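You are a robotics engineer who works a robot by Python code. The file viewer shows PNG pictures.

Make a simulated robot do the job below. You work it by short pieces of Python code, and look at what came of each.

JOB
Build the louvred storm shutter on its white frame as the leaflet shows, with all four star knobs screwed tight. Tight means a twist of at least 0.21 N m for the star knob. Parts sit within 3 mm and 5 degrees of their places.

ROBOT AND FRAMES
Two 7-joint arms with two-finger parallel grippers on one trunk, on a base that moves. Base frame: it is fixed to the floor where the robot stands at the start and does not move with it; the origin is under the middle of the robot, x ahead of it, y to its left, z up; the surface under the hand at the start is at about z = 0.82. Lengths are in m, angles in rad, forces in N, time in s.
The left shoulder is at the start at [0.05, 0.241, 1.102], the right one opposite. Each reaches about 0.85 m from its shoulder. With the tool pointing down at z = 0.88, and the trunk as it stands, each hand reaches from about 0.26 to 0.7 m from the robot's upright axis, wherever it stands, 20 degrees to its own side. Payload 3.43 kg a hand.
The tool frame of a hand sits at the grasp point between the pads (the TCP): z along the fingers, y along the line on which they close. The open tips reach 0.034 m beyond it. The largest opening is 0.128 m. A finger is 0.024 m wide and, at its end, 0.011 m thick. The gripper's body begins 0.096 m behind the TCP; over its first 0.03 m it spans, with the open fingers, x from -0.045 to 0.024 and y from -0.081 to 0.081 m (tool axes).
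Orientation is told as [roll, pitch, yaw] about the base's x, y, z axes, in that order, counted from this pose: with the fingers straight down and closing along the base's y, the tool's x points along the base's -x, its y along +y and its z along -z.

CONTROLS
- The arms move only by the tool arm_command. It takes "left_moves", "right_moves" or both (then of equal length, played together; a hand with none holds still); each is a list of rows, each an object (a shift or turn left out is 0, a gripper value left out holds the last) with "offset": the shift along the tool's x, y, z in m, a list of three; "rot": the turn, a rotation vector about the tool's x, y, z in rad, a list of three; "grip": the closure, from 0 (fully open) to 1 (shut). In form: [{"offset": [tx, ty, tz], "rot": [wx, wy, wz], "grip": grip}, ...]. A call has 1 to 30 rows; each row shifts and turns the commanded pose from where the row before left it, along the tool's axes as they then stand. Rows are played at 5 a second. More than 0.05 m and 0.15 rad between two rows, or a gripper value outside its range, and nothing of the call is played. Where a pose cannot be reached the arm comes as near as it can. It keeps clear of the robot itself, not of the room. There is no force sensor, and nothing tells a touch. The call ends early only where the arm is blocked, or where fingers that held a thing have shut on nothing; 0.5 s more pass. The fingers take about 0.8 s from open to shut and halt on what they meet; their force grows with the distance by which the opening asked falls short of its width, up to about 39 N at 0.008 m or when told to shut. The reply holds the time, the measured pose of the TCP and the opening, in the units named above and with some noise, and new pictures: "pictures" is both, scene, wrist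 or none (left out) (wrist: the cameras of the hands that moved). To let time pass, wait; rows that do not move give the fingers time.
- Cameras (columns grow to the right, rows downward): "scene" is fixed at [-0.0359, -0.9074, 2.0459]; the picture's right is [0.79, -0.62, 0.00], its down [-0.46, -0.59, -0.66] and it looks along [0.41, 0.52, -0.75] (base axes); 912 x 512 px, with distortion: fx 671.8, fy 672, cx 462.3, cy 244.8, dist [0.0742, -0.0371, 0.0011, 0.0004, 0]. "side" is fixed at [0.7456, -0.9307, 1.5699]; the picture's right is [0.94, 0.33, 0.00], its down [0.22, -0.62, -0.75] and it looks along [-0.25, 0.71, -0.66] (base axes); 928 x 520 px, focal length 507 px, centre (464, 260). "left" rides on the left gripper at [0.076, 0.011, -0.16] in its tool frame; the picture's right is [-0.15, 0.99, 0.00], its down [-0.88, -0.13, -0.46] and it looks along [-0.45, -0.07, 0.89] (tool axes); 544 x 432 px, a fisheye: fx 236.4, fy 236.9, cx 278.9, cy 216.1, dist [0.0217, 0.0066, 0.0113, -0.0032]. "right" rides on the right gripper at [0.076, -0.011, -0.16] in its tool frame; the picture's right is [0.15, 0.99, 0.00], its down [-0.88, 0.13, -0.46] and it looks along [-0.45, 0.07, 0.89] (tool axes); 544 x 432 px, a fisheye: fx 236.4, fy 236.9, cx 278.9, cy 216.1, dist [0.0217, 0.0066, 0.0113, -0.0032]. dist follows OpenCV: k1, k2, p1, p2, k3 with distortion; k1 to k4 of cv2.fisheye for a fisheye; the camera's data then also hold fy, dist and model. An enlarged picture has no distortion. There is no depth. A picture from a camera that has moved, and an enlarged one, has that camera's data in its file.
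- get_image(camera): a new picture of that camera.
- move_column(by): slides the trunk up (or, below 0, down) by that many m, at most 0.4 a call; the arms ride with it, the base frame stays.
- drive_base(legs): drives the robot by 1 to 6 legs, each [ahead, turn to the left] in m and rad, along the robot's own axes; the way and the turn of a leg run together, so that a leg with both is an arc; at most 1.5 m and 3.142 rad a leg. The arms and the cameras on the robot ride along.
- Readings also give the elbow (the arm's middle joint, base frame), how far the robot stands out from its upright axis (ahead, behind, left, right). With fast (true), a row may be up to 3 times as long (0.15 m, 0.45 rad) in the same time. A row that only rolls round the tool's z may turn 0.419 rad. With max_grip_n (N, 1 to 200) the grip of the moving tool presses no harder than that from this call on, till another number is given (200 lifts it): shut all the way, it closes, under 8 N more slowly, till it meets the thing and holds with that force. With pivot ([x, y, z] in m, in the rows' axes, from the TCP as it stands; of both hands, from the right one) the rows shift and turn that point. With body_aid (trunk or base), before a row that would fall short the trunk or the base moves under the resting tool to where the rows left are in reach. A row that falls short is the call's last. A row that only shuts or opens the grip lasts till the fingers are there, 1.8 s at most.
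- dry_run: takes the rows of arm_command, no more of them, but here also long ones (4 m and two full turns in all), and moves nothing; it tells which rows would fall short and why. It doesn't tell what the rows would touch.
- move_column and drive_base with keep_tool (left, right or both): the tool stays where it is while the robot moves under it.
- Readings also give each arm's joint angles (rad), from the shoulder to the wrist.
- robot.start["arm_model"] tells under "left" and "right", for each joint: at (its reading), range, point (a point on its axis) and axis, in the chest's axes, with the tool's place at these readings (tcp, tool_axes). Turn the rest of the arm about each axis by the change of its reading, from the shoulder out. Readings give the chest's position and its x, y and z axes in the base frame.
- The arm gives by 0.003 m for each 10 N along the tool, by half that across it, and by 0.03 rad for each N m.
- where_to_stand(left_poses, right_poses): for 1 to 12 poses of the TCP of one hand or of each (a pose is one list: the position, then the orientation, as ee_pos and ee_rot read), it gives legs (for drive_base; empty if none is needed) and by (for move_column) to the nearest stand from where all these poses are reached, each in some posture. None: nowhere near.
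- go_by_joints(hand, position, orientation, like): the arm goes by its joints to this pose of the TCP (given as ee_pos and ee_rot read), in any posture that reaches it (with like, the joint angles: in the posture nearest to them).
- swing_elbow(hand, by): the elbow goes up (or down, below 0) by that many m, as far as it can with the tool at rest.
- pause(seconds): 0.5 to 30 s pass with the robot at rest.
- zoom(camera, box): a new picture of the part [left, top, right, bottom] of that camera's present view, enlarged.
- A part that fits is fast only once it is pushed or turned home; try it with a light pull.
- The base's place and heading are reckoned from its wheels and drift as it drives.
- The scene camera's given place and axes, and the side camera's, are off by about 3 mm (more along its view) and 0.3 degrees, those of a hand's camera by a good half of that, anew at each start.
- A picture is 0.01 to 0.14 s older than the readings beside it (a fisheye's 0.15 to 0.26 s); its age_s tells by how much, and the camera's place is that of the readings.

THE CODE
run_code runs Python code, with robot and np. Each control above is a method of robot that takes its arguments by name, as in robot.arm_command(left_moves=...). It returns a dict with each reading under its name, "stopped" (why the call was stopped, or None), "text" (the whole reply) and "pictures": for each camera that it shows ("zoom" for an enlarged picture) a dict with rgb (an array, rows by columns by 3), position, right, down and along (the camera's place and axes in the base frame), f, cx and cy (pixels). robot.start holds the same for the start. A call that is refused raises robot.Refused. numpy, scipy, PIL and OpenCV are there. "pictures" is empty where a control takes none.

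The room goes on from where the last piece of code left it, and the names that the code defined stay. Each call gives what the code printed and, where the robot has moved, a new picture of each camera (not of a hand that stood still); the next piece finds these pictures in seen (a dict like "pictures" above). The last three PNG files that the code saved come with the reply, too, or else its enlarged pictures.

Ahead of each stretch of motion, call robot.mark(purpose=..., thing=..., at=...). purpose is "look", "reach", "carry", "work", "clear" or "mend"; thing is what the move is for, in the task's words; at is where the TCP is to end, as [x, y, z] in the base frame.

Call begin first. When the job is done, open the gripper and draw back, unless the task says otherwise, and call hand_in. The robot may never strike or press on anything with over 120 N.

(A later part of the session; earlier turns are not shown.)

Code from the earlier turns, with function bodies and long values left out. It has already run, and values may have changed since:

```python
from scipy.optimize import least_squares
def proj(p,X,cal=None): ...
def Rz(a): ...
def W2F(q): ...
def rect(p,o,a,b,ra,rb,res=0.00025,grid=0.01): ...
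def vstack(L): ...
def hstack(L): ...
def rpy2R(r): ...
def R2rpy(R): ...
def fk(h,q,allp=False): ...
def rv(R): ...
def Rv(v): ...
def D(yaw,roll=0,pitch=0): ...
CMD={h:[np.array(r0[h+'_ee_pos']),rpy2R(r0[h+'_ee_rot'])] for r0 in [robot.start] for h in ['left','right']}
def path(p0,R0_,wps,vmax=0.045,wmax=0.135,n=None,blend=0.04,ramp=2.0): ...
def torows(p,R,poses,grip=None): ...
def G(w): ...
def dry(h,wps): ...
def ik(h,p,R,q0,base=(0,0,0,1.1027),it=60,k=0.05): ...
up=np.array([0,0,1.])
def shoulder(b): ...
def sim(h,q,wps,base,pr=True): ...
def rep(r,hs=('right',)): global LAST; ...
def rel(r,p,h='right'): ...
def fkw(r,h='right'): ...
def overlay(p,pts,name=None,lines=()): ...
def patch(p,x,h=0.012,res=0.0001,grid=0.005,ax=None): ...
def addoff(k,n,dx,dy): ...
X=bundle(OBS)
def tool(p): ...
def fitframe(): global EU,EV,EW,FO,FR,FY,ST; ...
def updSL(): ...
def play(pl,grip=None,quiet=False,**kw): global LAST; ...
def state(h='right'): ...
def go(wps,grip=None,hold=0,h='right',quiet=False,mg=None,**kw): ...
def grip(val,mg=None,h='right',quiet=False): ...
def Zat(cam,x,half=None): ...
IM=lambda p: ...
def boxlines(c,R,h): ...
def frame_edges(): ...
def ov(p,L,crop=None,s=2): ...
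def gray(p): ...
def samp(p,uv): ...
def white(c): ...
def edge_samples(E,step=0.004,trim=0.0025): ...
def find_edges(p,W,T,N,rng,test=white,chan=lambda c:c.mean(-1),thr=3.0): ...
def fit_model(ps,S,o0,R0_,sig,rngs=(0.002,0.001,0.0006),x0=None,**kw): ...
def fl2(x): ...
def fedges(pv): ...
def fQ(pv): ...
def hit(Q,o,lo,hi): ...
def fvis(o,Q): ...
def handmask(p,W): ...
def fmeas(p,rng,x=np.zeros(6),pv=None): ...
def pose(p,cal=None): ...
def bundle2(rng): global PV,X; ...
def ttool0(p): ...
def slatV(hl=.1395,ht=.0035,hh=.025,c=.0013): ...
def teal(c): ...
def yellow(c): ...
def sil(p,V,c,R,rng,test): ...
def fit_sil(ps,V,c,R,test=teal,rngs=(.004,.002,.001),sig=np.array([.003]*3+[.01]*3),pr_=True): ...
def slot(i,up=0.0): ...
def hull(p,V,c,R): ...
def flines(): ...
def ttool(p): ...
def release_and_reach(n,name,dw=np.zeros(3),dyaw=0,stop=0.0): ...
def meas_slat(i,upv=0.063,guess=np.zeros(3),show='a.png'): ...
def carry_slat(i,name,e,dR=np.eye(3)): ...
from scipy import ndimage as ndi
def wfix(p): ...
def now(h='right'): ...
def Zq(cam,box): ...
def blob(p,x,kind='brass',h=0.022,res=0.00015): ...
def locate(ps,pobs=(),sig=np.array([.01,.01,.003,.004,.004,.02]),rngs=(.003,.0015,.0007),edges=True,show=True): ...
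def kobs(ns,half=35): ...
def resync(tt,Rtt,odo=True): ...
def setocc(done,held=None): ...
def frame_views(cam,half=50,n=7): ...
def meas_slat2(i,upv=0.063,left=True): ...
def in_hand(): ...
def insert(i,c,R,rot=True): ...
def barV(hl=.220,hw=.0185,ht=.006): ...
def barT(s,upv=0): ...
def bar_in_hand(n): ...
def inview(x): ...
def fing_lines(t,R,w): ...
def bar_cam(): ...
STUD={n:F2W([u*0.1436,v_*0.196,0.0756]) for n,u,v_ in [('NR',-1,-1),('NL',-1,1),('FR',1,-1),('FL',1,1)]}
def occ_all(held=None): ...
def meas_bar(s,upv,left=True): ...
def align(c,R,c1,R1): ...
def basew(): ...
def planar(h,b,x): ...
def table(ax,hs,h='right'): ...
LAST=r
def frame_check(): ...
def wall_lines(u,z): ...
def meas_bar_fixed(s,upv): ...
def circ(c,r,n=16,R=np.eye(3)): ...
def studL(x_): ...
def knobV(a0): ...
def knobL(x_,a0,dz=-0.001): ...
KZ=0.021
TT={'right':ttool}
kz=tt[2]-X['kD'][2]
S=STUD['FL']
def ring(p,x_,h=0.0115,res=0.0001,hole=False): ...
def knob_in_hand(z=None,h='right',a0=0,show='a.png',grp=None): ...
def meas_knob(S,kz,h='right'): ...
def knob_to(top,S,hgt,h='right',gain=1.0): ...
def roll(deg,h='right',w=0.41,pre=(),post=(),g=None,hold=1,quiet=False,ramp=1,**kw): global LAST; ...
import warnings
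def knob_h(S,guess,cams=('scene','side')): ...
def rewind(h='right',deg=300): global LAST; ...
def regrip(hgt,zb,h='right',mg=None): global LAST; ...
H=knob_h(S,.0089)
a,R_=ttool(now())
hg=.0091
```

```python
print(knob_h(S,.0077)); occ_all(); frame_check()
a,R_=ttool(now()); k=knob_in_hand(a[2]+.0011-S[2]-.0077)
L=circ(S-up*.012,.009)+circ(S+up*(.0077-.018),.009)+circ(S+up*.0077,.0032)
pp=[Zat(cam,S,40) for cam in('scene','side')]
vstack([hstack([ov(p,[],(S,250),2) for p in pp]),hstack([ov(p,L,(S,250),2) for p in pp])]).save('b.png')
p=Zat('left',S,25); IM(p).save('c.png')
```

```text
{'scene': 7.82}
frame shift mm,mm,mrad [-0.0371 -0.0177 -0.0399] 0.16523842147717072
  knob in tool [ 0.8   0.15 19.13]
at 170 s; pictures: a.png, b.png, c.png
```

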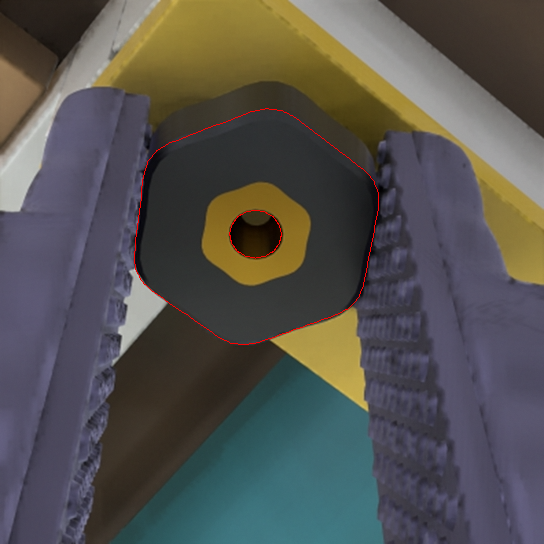

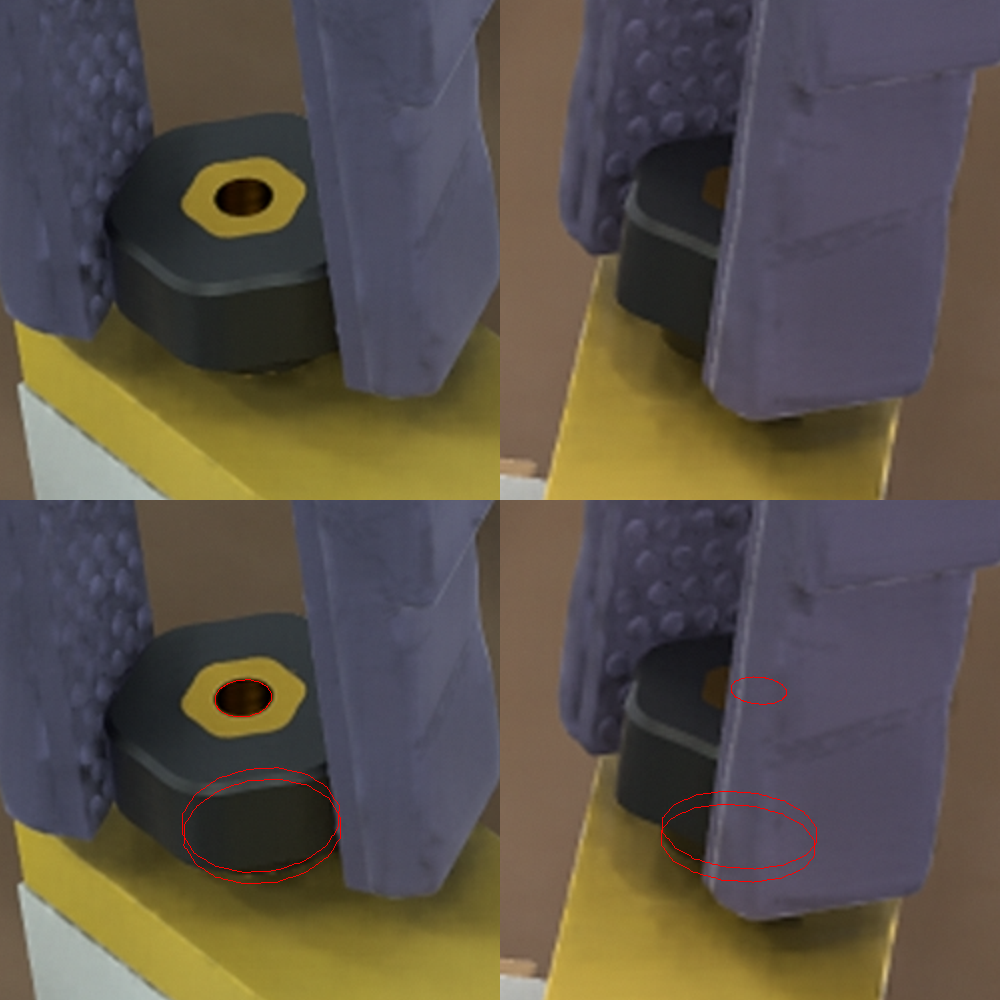

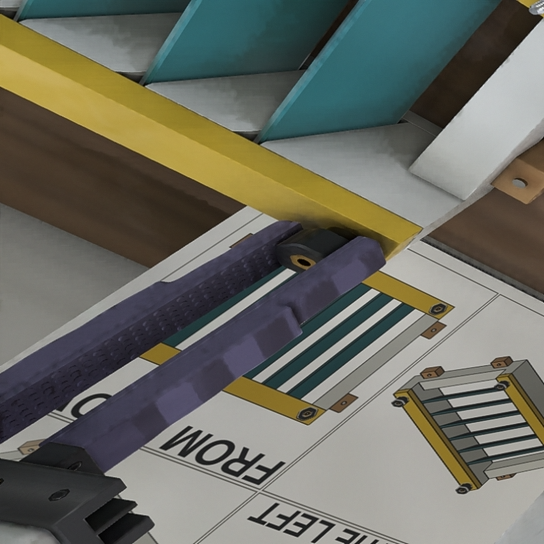

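```python
def knob_angle(z,h='right'):
    p=Zq(h,[240,160,320,240]); a,R_=TT[h](p); b=ring(p,a+R_@[0,0,z]); yaw=R2rpy(R_)[2]; best=[]
    V=knobV(0); V=np.concatenate([np.linspace(V[i],V[(i+1)%24],8 if i%4==3 else 2,endpoint=False) for i in range(24)]); V3=np.c_[V,np.zeros(len(V))]
    for d in np.arange(-30,30,.5):
        sc=0
        for s0 in(.93,.95,.97):
            W=lambda s:b+(V3*s)@Rz(yaw+np.radians(d)).T
            sc=max(sc,np.sqrt(np.linalg.norm(samp(p,proj(p,W(s0+.012)))-samp(p,proj(p,W(s0-.012))),axis=1)).mean())
        best.append((sc,d))
    d=max(best)[1]; return d,(np.degrees(yaw)+d)%60
CMD['right']=list(tool(now())); print(knob_angle(.019))
roll(3,w=.03,ramp=0,hold=2); print(knob_angle(.019))
```

```text
(np.float64(-4.0), np.float64(32.72513163473761))
t 170.4 stopped None
  right [0.5839 0.2932 0.9234] [   0.04   -0.12 -145.92] open 0.0288 q [1.606, 0.513, -1.422, 0.906, -1.649, 1.724, 0.956] | err mm [ 0.1 -1.   0.6] mrad [2.2 0.2 9. ]
(np.float64(-4.0), np.float64(30.242386646077904))
at 170 s; pictures: scene, side, 758_zoom.png, 761_zoom.png
```

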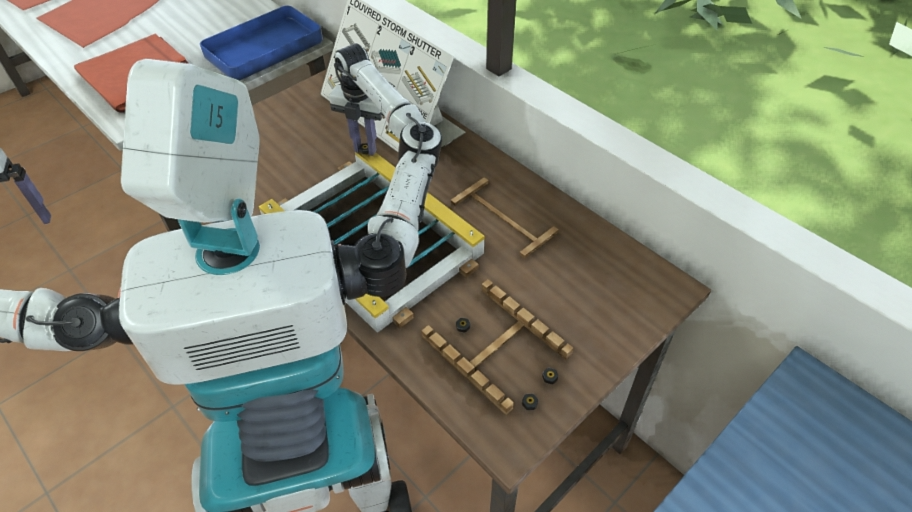

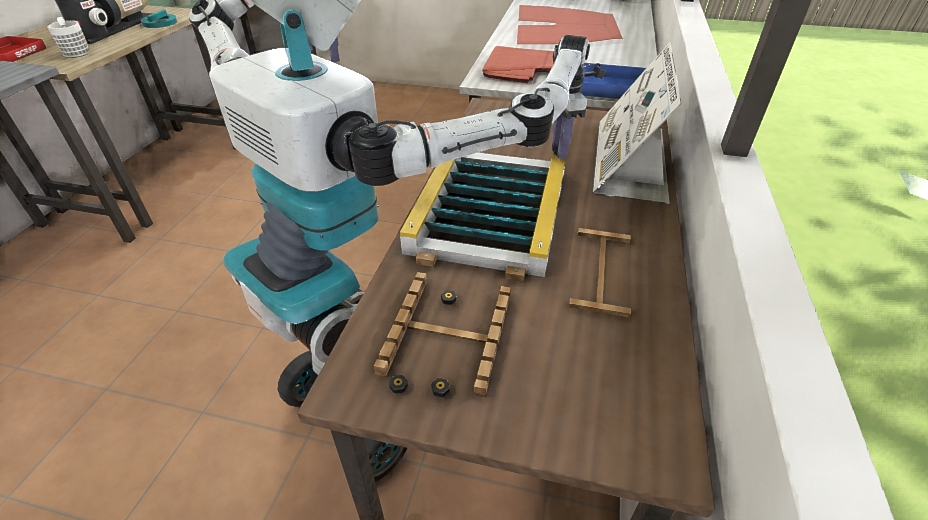

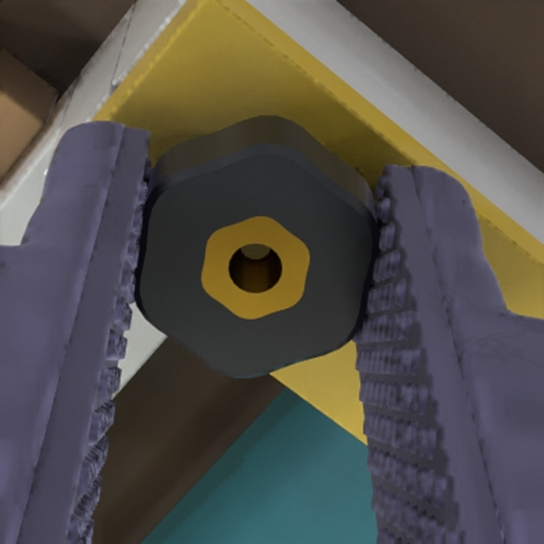

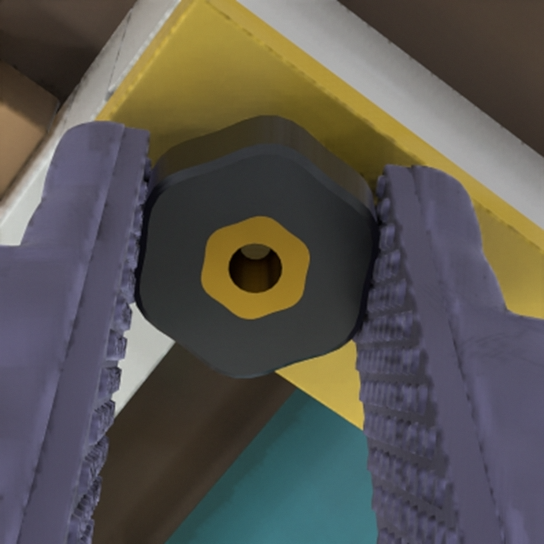

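```python
roll(37.5,w=.12,hold=2); print(knob_angle(.019),knob_h(S,.0077))
```

```text
t 172.3 stopped None
  right [0.5849 0.2944 0.9235] [  0.03  -0.11 176.27] open 0.0288 q [1.6, 0.513, -1.408, 0.904, -1.658, 1.726, 1.611] | err mm [1.1 0.2 0.7] mrad [3.5 0.9 3.5]
(np.float64(-3.5), np.float64(52.927641058735844)) {}
at 172 s; pictures: scene, right, side, 765_zoom.png, 766_zoom.png, 767_zoom.png
```

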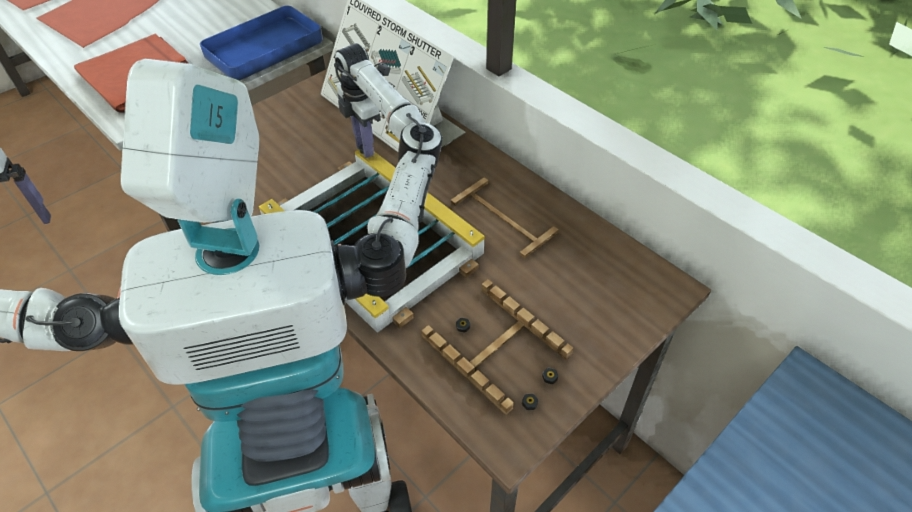

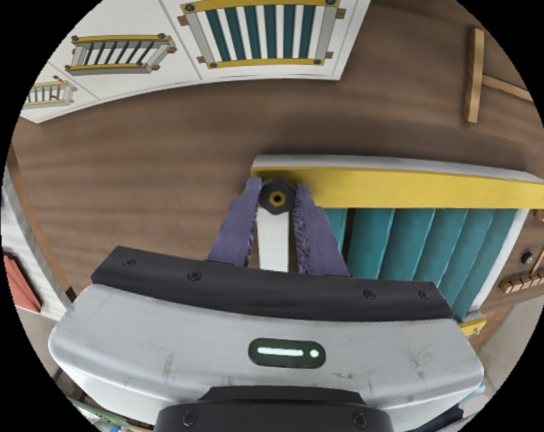

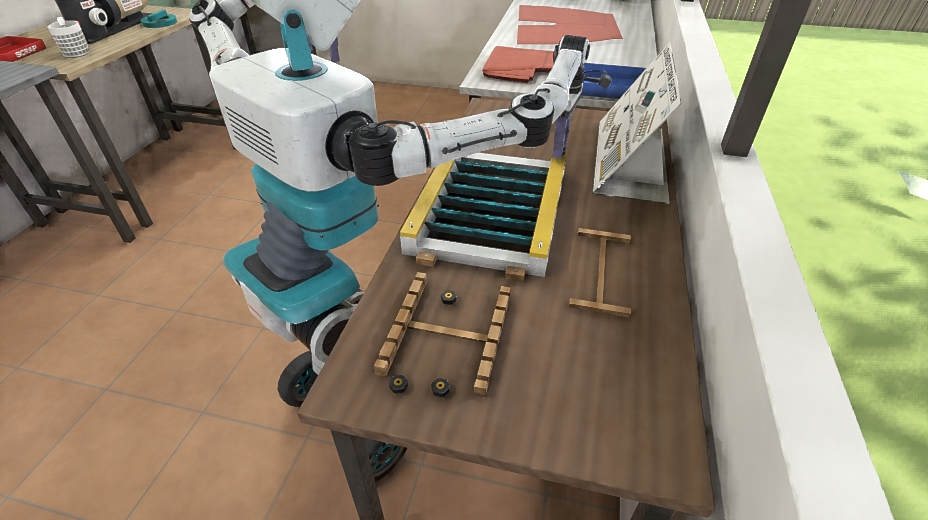

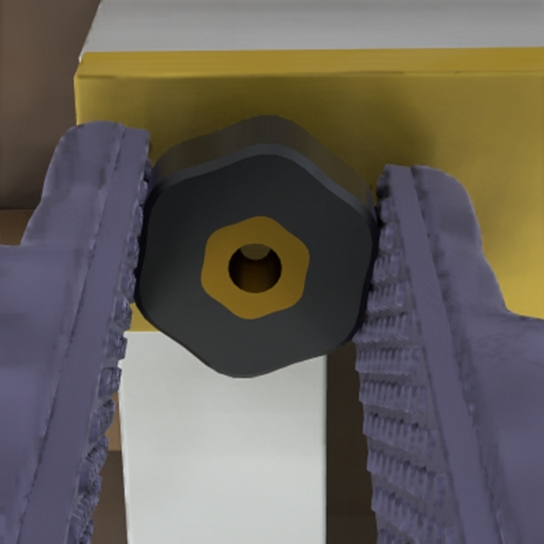

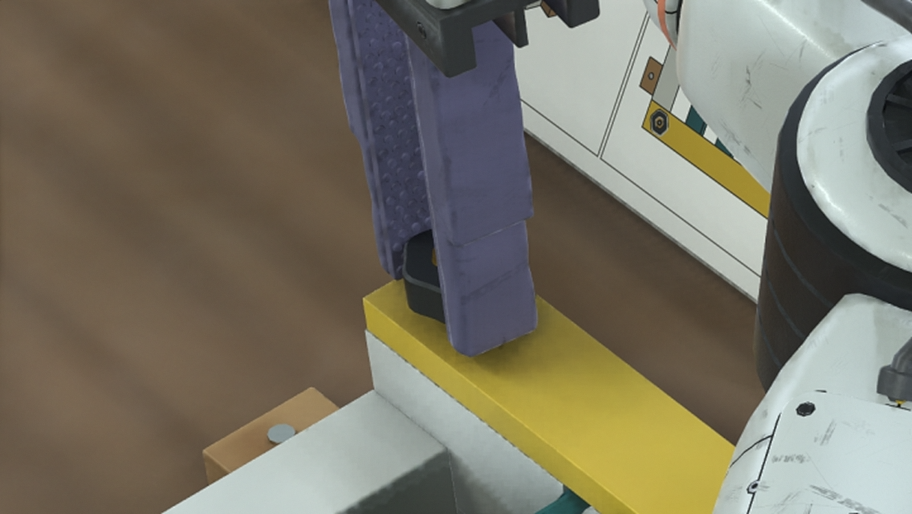

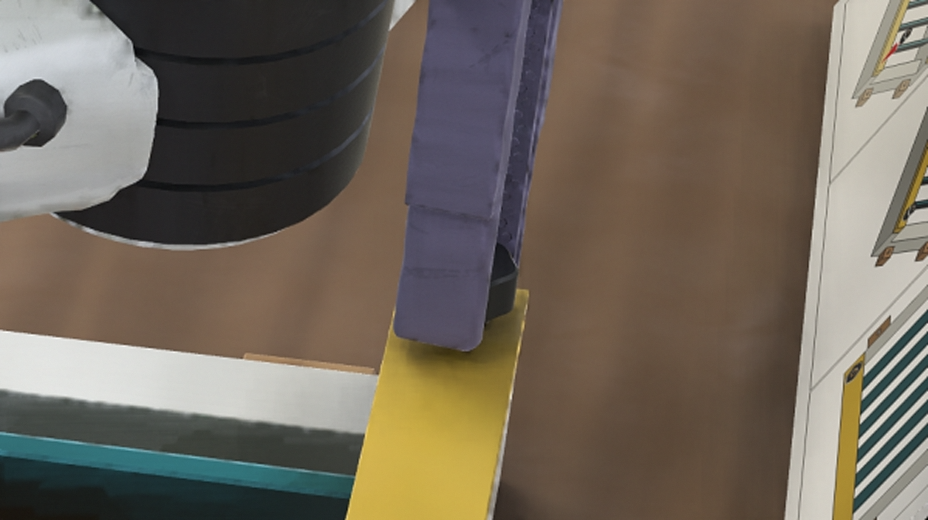

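```python
def regrip(hgt,zb,h='right',mg=None,gain=.6):
    a,R_=TT[h](now(h)); z=a[2]+zb-S[2]-hgt; k=knob_in_hand(z,h); p,R=CMD[h]
    assert np.abs(k[:2]).max()<.004
    d=np.array([k[0]*gain,k[1]*gain,max(0,k[2]-KZ)])
    rows=([{'offset':d.tolist(),'grip':G(0.038)}] if np.linalg.norm(d)>.0005 else [])+[{'grip':1.0}]
    if len(rows)==2: CMD[h]=[p+R@d,R]
    global LAST; LAST=r=robot.arm_command(**{h+'_moves':rows},**({'max_grip_n':mg} if mg else {}))
    if r['stopped']: print(r['text']); raise RuntimeError('stopped')
    print('  gripped',r[h+'_opening']); return z-d[2]
roll(60,w=.27); rewind(); hg=.00745; print(knob_h(S,hg)); state()
z=regrip(hg,.0011); roll(300,w=.27); hg-=.000833; print(knob_h(S,hg),knob_angle(z))
```

```text
t 173.7 stopped None
  right [0.5844 0.2956 0.9215] [ -0.06   0.07 116.12] open 0.0288 q [1.59, 0.511, -1.386, 0.908, -1.681, 1.733, 2.665] | err mm [ 0.7  1.4 -1.3] mrad [ 3.3 -2.6  1. ]
{'scene': 7.53, 'side': 7.34}
  right [0.585  0.294  0.9237] [-0.01  0.01 56.58] open 0.0442 q [1.621, 0.518, -1.456, 0.915, -1.623, 1.709, -2.574] | err mm [ 1.3 -0.2  0.9] mrad [ 3.8 -1.1  9.1]
  knob in tool [-1.11 -0.13 20.28]
  gripped 0.0303
t 183.9 stopped None
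  right [0.5845 0.2944 0.9227] [  0.04   0.01 115.9 ] open 0.0303 q [1.578, 0.51, -1.356, 0.908, -1.702, 1.745, 2.665] | err mm [ 0.4 -0.3 -0.1] mrad [ 3.4 -0.6 -2.9]
{'side': 6.52} (np.float64(-2.0), np.float64(54.05691559143432))
at 184 s; pictures: scene, right, side, a.png
```

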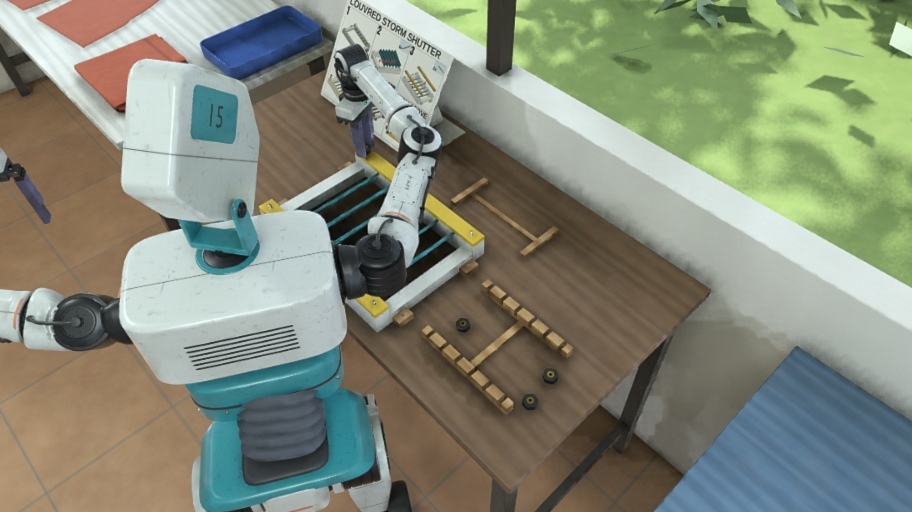

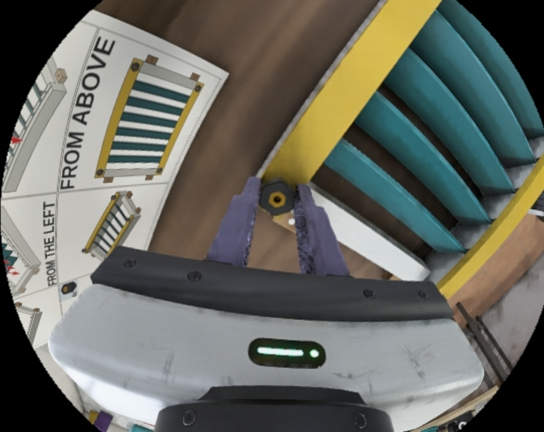

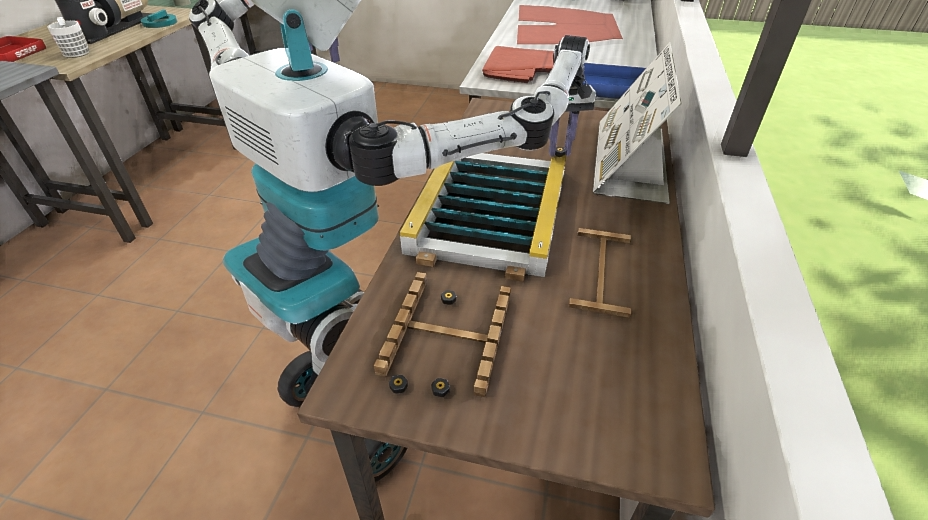

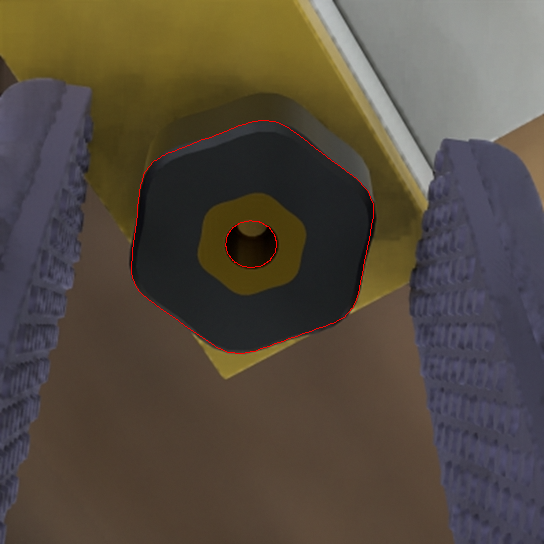

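```python
def yawerr(h='right'):
    R=(tool(now()) if h=='right' else TT[h](now(h)))[1]; return rv(R@CMD[h][1].T)[2]*1000
def kpic(h='right'): return IM(Zq(h,[245,165,311,231])).resize((330,330))
rewind(); hg=.0066; print(knob_h(S,hg)); z=regrip(hg,.0011,mg=20); o0=LAST['right_opening']; tot=0; I=[kpic()]; print(yawerr(),knob_angle(z))
for d in[150,30,20,20,20,20,20]:
    roll(d,w=.27 if d>100 else .18,ramp=1 if d>100 else 0,quiet=True); tot+=d; e=yawerr(); ka=knob_angle(z); print(tot,round(e,1),LAST['right_opening'],ka); I.append(kpic())
    if e>13 or LAST['right_opening']>o0+.0003 or ka[0]>2.5: break
hstack([I[0]]+I[-4:]).save('b.png')
```

```text
{'scene': 6.72, 'side': 6.52}
  knob in tool [ 0.27 -0.17 19.82]
  gripped 0.0296
8.80590451064763 (np.float64(-2.5), np.float64(54.229897561867055))
150 2.7 0.0294 (np.float64(-7.5), np.float64(18.878080140464505))
180 5.8 0.0294 (np.float64(-7.0), np.float64(49.55876390591635))
200 0.2 0.0293 (np.float64(-5.0), np.float64(31.236722015867088))
220 7.6 0.0293 (np.float64(-4.5), np.float64(12.16028649332435))
240 7.9 0.0294 (np.float64(-4.0), np.float64(52.67977743946864))
260 1.5 0.0281 (np.float64(5.5), np.float64(41.8124399038781))
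at 197 s; pictures: scene, right, side, a.png, b.png
```

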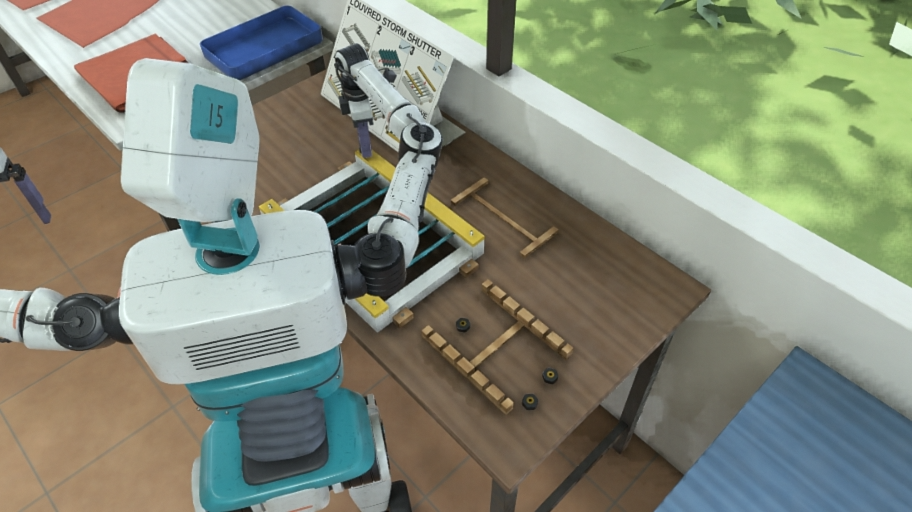

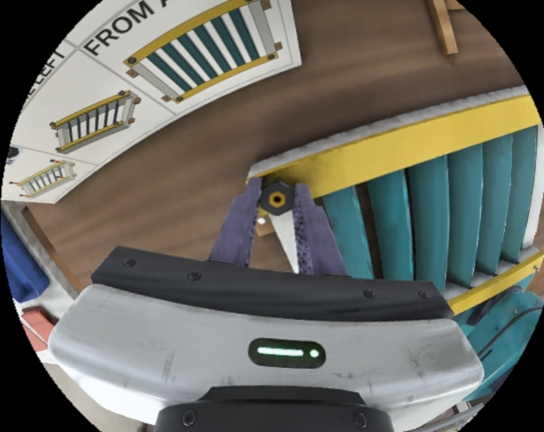

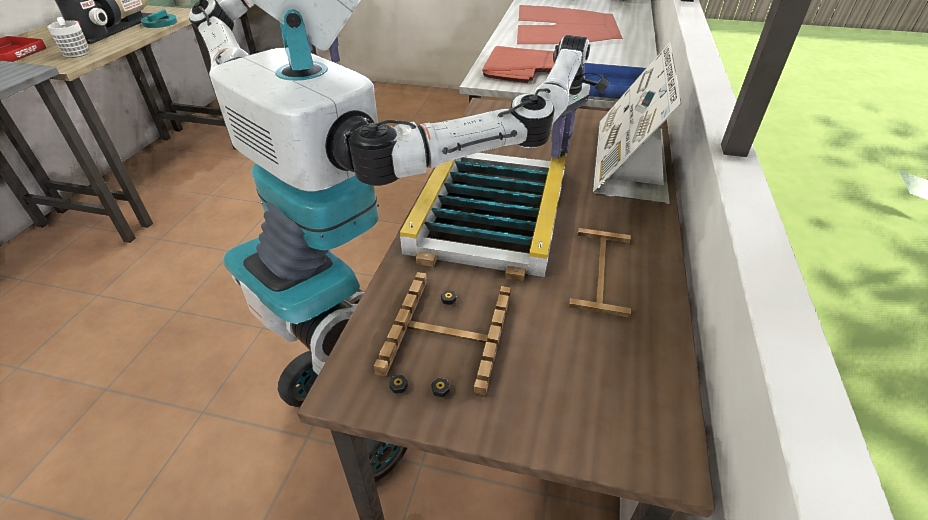

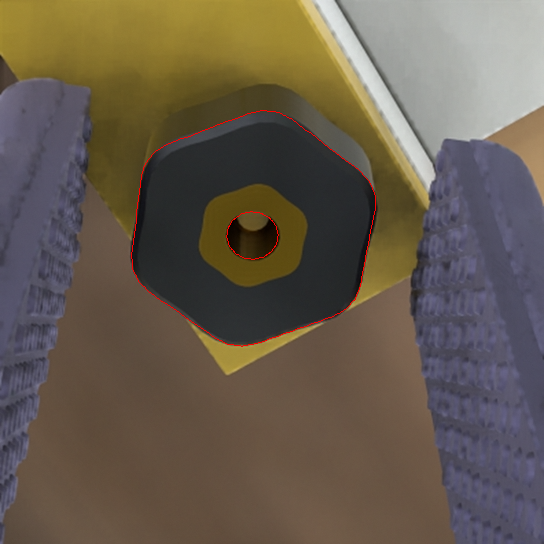

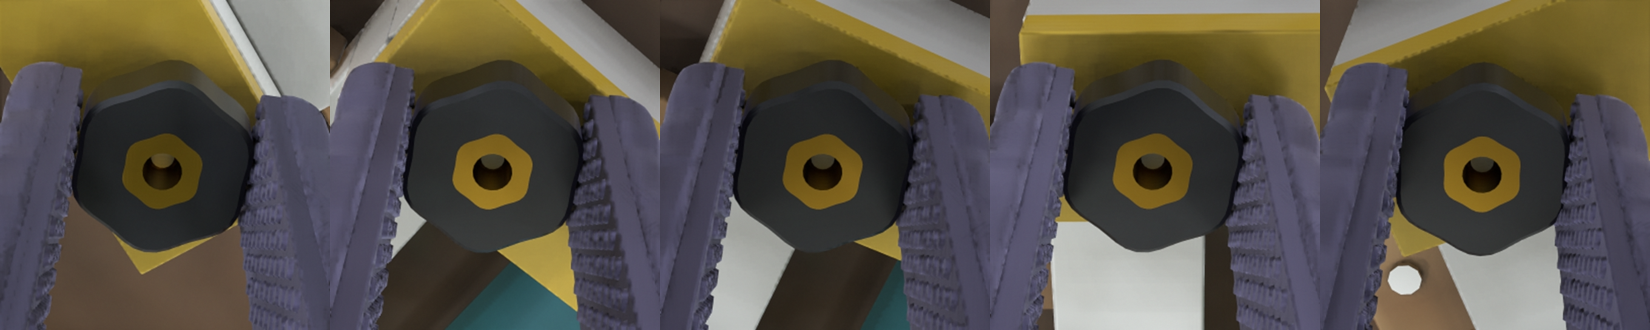

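```python
def knob_angle(z,h='right'):
    p=Zq(h,[240,160,320,240]); a,R_=TT[h](p); b=ring(p,a+R_@[0,0,z]); yaw=R2rpy(R_)[2]
    an=np.radians(np.arange(0,360,2.)); rr=np.arange(.0045,.009,.00005)
    W=b+rr[None,:,None]*np.stack([np.cos(an),np.sin(an),0*an],-1)[:,None]; c=samp(p,proj(p,W.reshape(-1,3))).reshape(len(an),len(rr),3); s=c[...,:2].mean(-1)-c[...,2]
    r=(s>np.median(s[:,:10])/2).sum(1)*.00005; H6=(r*np.exp(6j*an)).mean()
    if abs(H6)<.00008:
        # round insert: use the outer rim, away from the fingers
        an=yaw+np.radians(np.r_[np.arange(-30,30,1.)]); rr=np.arange(.012,.0185,.00005)
        W=b-up*.001+rr[None,:,None]*np.stack([np.cos(an),np.sin(an),0*an],-1)[:,None]; c=samp(p,proj(p,W.reshape(-1,3))).reshape(len(an),len(rr),3)
        g=np.linalg.norm(np.gradient(c,axis=1),axis=2); r=ndi.median_filter(rr[g.argmax(1)],5); H6=((r-r.mean())*np.exp(6j*an)).mean()
    w=np.degrees(np.angle(H6))/6; return round(float((w-np.degrees(yaw)+30)%60-30),1),round(float(w%60),1)
print(knob_angle(z),yawerr()); I=[kpic()]
grip(1.0,mg=200); print(knob_angle(z),yawerr())
for i in range(2):
    roll(15,w=.09,ramp=0,hold=2); print(knob_angle(z),yawerr()); I.append(kpic())
hstack(I).save('b.png')
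```

```text
(7.0, 43.3) 1.524109000124287
t 196.9 stopped None chest [0.0792, -0.1586, 1.1045]
  right [0.5844 0.2937 0.9236] [  0.02   0.1  156.09] open 0.0277 q [1.599, 0.513, -1.405, 0.906, -1.663, 1.726, 1.963] | err mm [ 0.2 -1.   0.8] mrad [ 3.  -2.5  0.5]
(7.0, 43.2) 0.49372027208217734
t 198.0 stopped None
  right [0.5863 0.294  0.924 ] [  0.11   0.33 141.67] open 0.0277 q [1.597, 0.51, -1.403, 0.902, -1.67, 1.731, 2.217] | err mm [ 2.1 -0.7  1.2] mrad [-1.1 -4.4 10.6]
(7.2, 29.0) 10.600845495922343
t 199.1 stopped None
  right [0.5854 0.2949 0.9226] [  0.18   0.46 127.33] open 0.0277 q [1.595, 0.506, -1.398, 0.895, -1.672, 1.735, 2.464] | err mm [ 1.2  0.2 -0.1] mrad [-4.4 -3.3 22. ]
(7.6, 15.1) 21.99902749553071
at 199 s; pictures: scene, right, side, b.png
```

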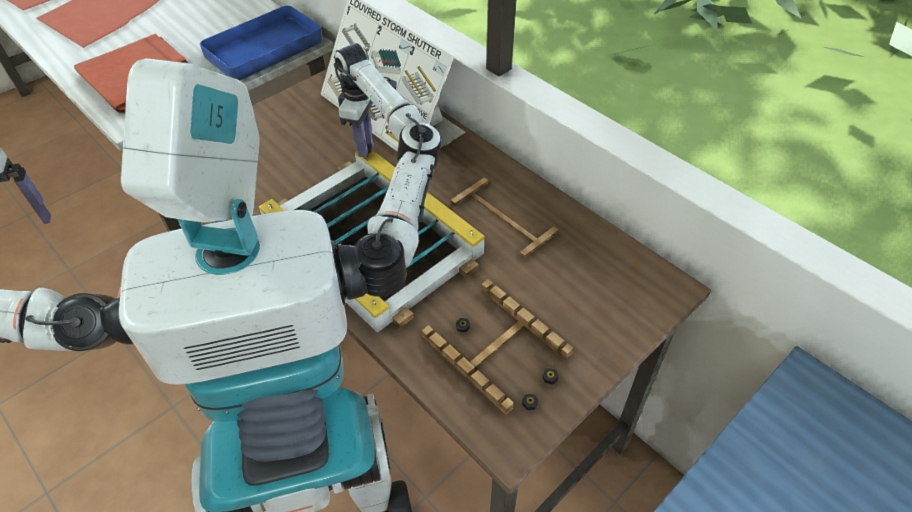

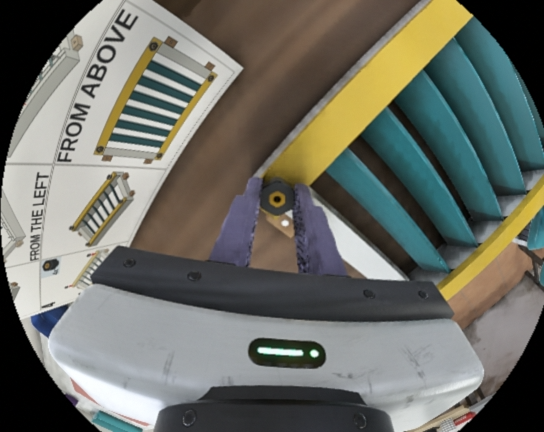

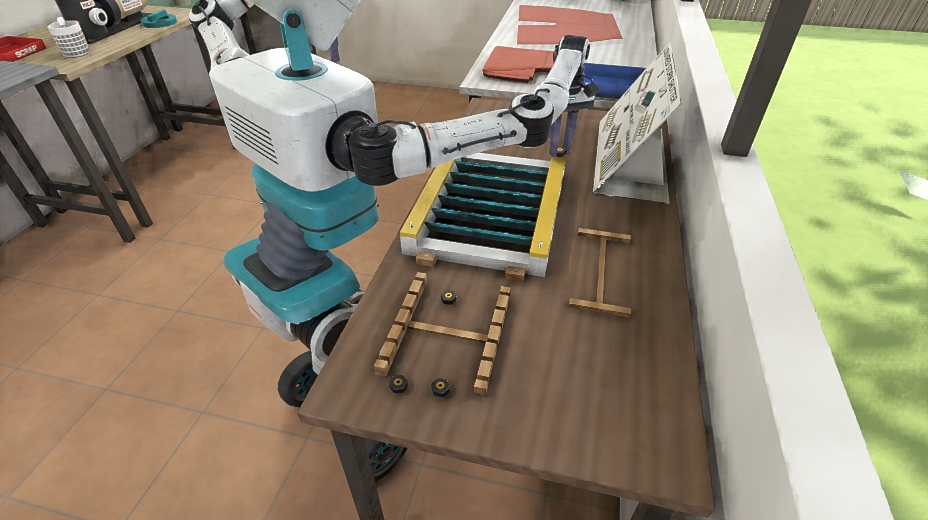

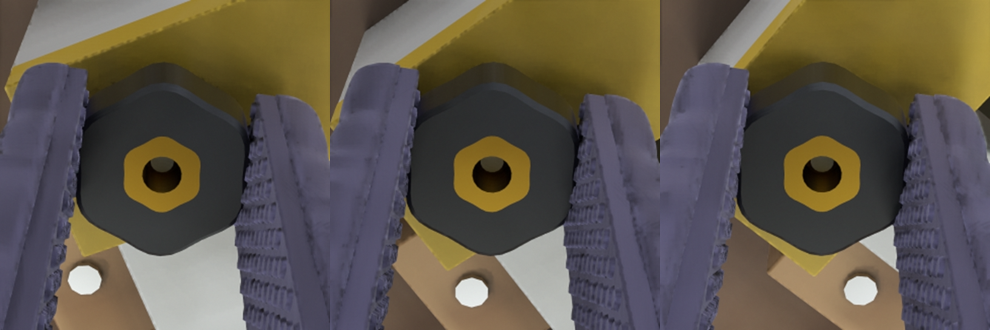

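```python
y0=yawerr(); q0=LAST['right_joint angles'][6]; print(knob_h(S,.0058))
robot.mark(purpose='clear',thing='first star knob',at=(S+up*.10).tolist())
grip(G(0.046)); print(y0,yawerr(),q0,LAST['right_joint angles'][6],knob_angle(z),knob_h(S,.0058))
hstack([ov(Zat(cam,S,40),[],(S,250),2) for cam in('scene','side')]).save('b.png')
```

```text
{'side': 5.89}
t 200.5 stopped None chest [0.0792, -0.1588, 1.1045]
  right [0.5853 0.2936 0.9235] [  0.25   0.26 126.47] open 0.0458 q [1.593, 0.508, -1.396, 0.897, -1.672, 1.735, 2.478] | err mm [ 1.1 -1.1  0.7] mrad [-2.2 -0.3  7.1]
21.99902749553071 7.086140638724462 2.464 2.478 (8.5, 15.1) {'side': 5.89}
at 201 s; pictures: scene, right, side, b.png
```

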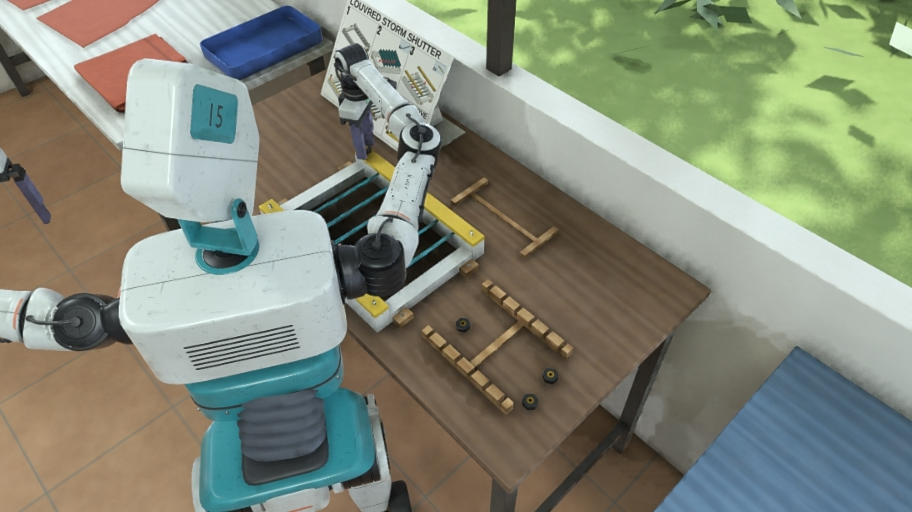

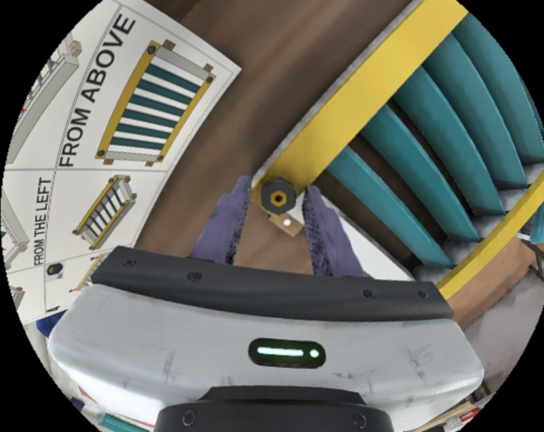

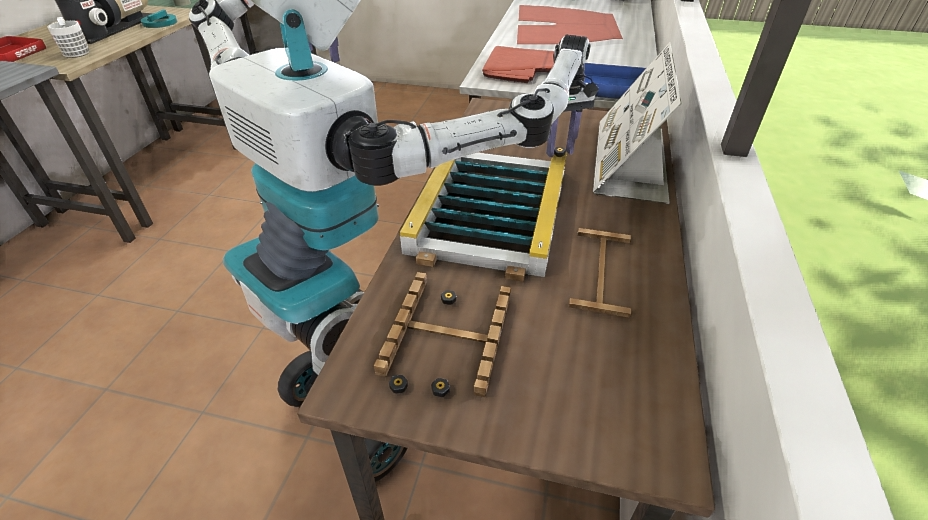

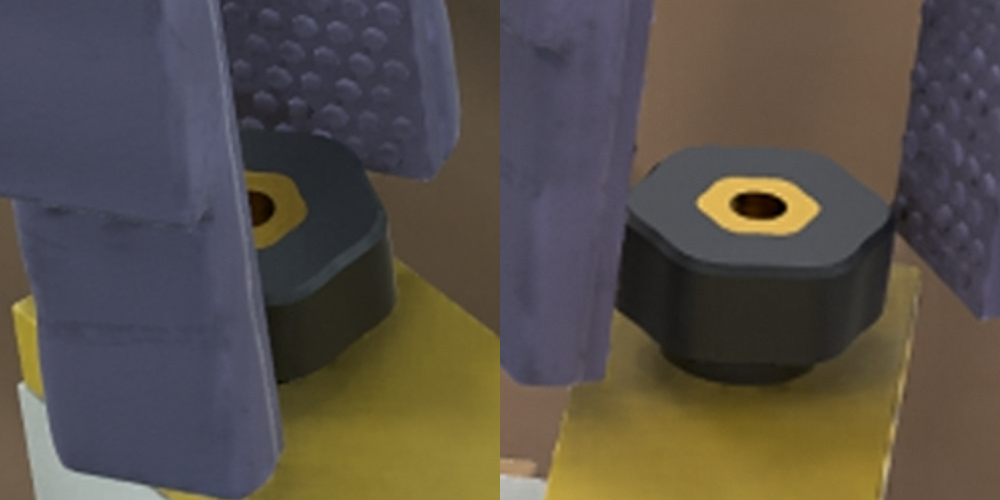

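```python
b=basew(); print(b,np.degrees(b[2]))
dl,da=-0.05,np.radians(9.5)-b[2]
B4=(b[0]+dl/da*(np.sin(b[2]+da)-np.sin(b[2])),b[1]-dl/da*(np.cos(b[2]+da)-np.cos(b[2])),b[2]+da,b[3]); print(B4)
for h,items in [('right',[('kB',X['kB']+up*.02),('kC',X['kC']+up*.02),('NR',STUD['NR']+up*.03),('NR+',STUD['NR']+up*.08),('FR',STUD['FR']+up*.03),('FR+',STUD['FR']+up*.08)]),('left',[('kA',X['kA']+up*.02),('kA+',X['kA']+up*.12),('NL',STUD['NL']+up*.03),('NL+',STUD['NL']+up*.08)])]:
    for n,x_ in items:
        y=-84 if h=='right' else 90
        q,e,el=ik(h,x_,D(y),[1.6,.6,-1.5,1.4,-1.5,1.6,0],B4); print(h,n,np.round(q,2),round(e,4),'yaw for q7=0:',round(y+np.degrees(q[6])*(1 if h=='right' else -1)),el)
```

```text
(np.float64(0.07899463610413208), np.float64(-0.15364002168075103), np.float64(1.1582684652469328), np.float64(1.1045)) 66.36389460174452
(np.float64(0.04115628473113981), np.float64(-0.1831302734610124), np.float64(0.16580627893946132), np.float64(1.1045))
right kB [ 1.49  1.38 -1.52  2.09 -1.6   1.56 -0.8 ] 0.0 yaw for q7=0: -130 [ 0.2571 -0.6962  1.0993]
right kC [ 1.55  1.17 -1.57  1.8  -1.59  1.55 -0.87] 0.0 yaw for q7=0: -134 [ 0.3136 -0.6635  1.1012]
right NR [ 1.85  0.21 -1.61  2.02 -1.32  1.47  0.28] 0.0 yaw for q7=0: -68 [ 0.4297 -0.4094  1.1869]
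right NR+ [ 1.96  0.22 -1.55  1.97 -1.18  1.52  0.23] 0.0 yaw for q7=0: -71 [ 0.4181 -0.4138  1.2212]
right FR [ 1.7  -0.07 -1.62  0.69 -1.44  1.63 -0.76] 0.0 yaw for q7=0: -127 [ 0.425  -0.3226  1.1427]
right FR+ [ 1.78 -0.11 -1.62  0.6  -1.4   1.71 -0.8 ] 0.0 yaw for q7=0: -130 [ 0.4169 -0.3116  1.1684]
left kA [ 1.62 -0.23 -1.67  1.18 -1.48  1.49 -0.33] 0.0 yaw for q7=0: 109 [0.3584 0.0219 1.1174]
left kA+ [ 1.85 -0.24 -1.62  1.13 -1.28  1.58 -0.37] 0.0 yaw for q7=0: 111 [0.3474 0.0178 1.1849]
left NL [ 1.59  1.56 -1.38  2.15 -1.46  1.74 -1.13] 0.0 yaw for q7=0: 155 [0.0228 0.3723 1.1087]
left NL+ [ 1.74  1.51 -1.36  2.1  -1.36  1.89 -1.11] 0.0 yaw for q7=0: 154 [0.0354 0.373  1.1148]
at 201 s; pictures: none, as the robot has not moved
```

```python
p,R=CMD['right']; hov=X['kB']+up*(KZ+.10)
pre=Rz(-da)@(hov-[B4[0],B4[1],0])+[b[0],b[1],0]; ypre=-99-np.degrees(da); y0=np.degrees(R2rpy(R)[2])-360
p1=p+up*.04; wps=[(p1,D(y0+15),.015),((p1+pre)/2,D((y0+15+ypre)/2)),(pre,D(ypre))]
r=dry('right',wps); assert 'every row' in r['text']
robot.mark(purpose='clear',thing='first star knob',at=pre.tolist())
go(wps,wmax=.147,grip={8:G(.052)})
robot.mark(purpose='reach',thing='second star knob',at=(X['kB']+up*KZ).tolist())
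r=robot.drive_base(legs=[[dl,float(da)]]); LAST=r; print(r['text']); print(basew())
```

```text
every row is in reach
t 206.0 stopped None chest [0.0792, -0.1588, 1.1045]
  right [0.5616 0.0387 0.9598] [ -0.22   0.13 -41.85] open 0.0518 q [1.525, 1.335, -1.201, 2.037, -1.426, 1.864, -0.527] | err mm [ 2.3 -0.9  0.1] mrad [-1.3  4.2  5. ]
time: 208.9
left_ee_pos: [0.3651, 0.3201, 1.0609]
left_ee_rot: [-0.001, 0.0, 0.162]
left_opening: 0.128
left_joint angles: [2.196, 1.271, -1.719, 1.611, -1.358, 2.009, -2.768]
left_elbow: [0.0991, 0.3592, 1.1651]
right_ee_pos: [0.4644, -0.488, 0.9605]
right_ee_rot: [-0.004, 0.005, -1.731]
right_opening: 0.0518
right_joint angles: [1.525, 1.335, -1.199, 2.035, -1.426, 1.864, -0.529]
right_elbow: [0.2677, -0.6974, 1.1063]
trunk travel left (down, up): [-0.275, 0.126]
robot x, y, heading: [0.0419, -0.1883, 0.165]
stands out: [0.445, 0.28, 0.59, 0.603]
chest position: [0.042, -0.1887, 1.1032]
chest axes: [[0.9869, 0.1616, -0.0003], [-0.1616, 0.9869, -0.0003], [0.0002, 0.0003, 1.0]]
(np.float64(0.041441748987499576), np.float64(-0.1830955927871726), np.float64(0.1504142189087013), np.float64(1.1032))
at 209 s; pictures: scene, right, left, side
```

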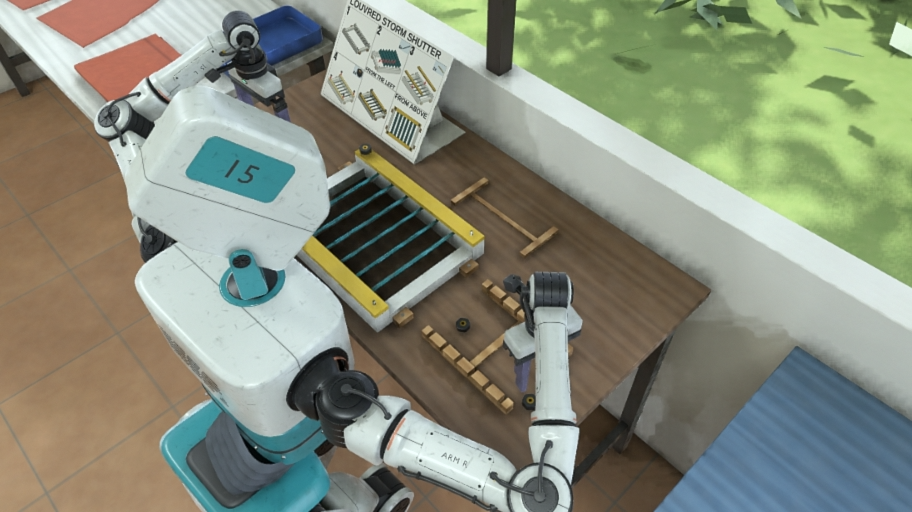

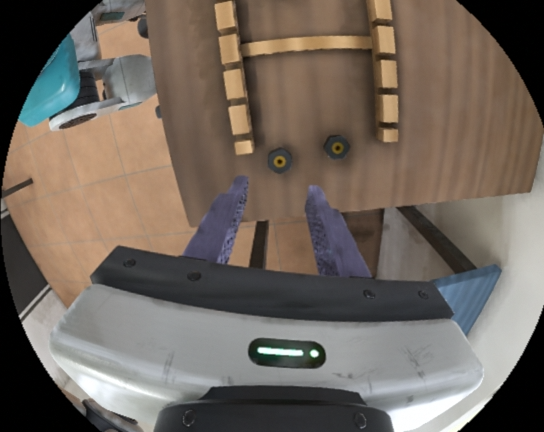

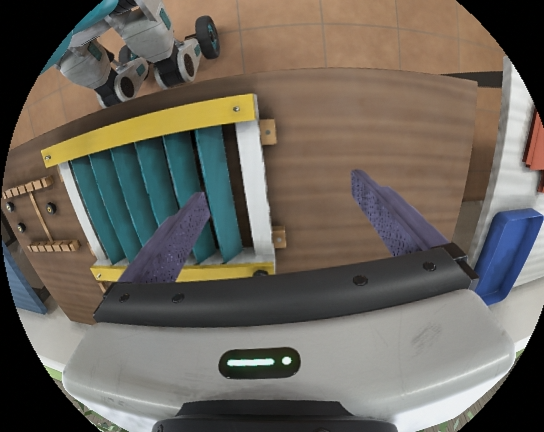

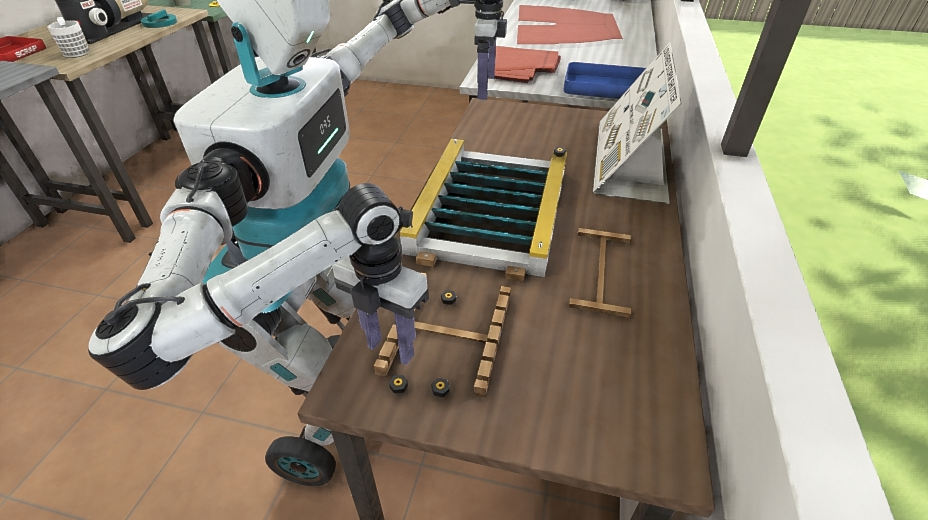

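```python
occ_all()
pl=frame_views('left',n=5); po=[]
for n in['kA','kB','kC']:
    p=Zat('left',X[n],25); b_=blob(p,X[n]); 
    if b_ is not None: po.append((p,proj(p,b_)[0],X[n])); print(n,(b_-X[n])*1000)
locate(pl,po,rngs=(.004,.003,.0015,.0007)); plg=pl[0]
o1,R1=pose(plg); q_=dict(plg); q_.pop('grp'); o2,R2=pose(q_); dyaw=rv(R1@R2.T)[2]; print('left cam corr',(o1-o2)*1000,rv(R1@R2.T)*1000)
po=kobs(['kB','kC']); tt,Rtt=locate([],po,edges=False,sig=np.array([.01,.01,.002,.003,.003,.02])); print(tt,np.degrees(R2rpy(Rtt)))
p=Zat('right',X['kB'],70); p['grp']=po[0][0]['grp']
L=fing_lines(X['kB']+up*KZ,D(-39),.052)+knobL(X['kB'],28)+knobL(X['kC'],4)
hstack([ov(p,L,s=1),ov(pl[0],flines(),s=1)]).save('a.png')
```

```text
kA [-1.2798  2.4224  0.    ]
kB [-2.7398  2.871   0.    ]
  locate n [80, 60, 26] pts [ 0.1 -0.1  0.1  0.1] med 0.12 x [-1.93 -1.55  1.37  0.55  0.11  4.86] sd [1.02 0.27 0.81 1.45 1.97 1.15]
left cam corr [-1.9175 -2.0147  1.3764] [0.5456 0.1059 4.8567]
kB [-0.4 -1.6  0. ]
kC [-0.7 -2.   0. ]
  locate n [] pts [-0.1  0.   0.1 -0. ] med 0.2 x [ 0.39  2.    1.62  0.09 -0.19  4.55] sd [0.38 0.42 0.64 3.   2.99 2.41]
[ 0.4631 -0.4861  0.9619] [ -0.1109   0.1858 -99.3185]
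at 209 s; pictures: a.png
```

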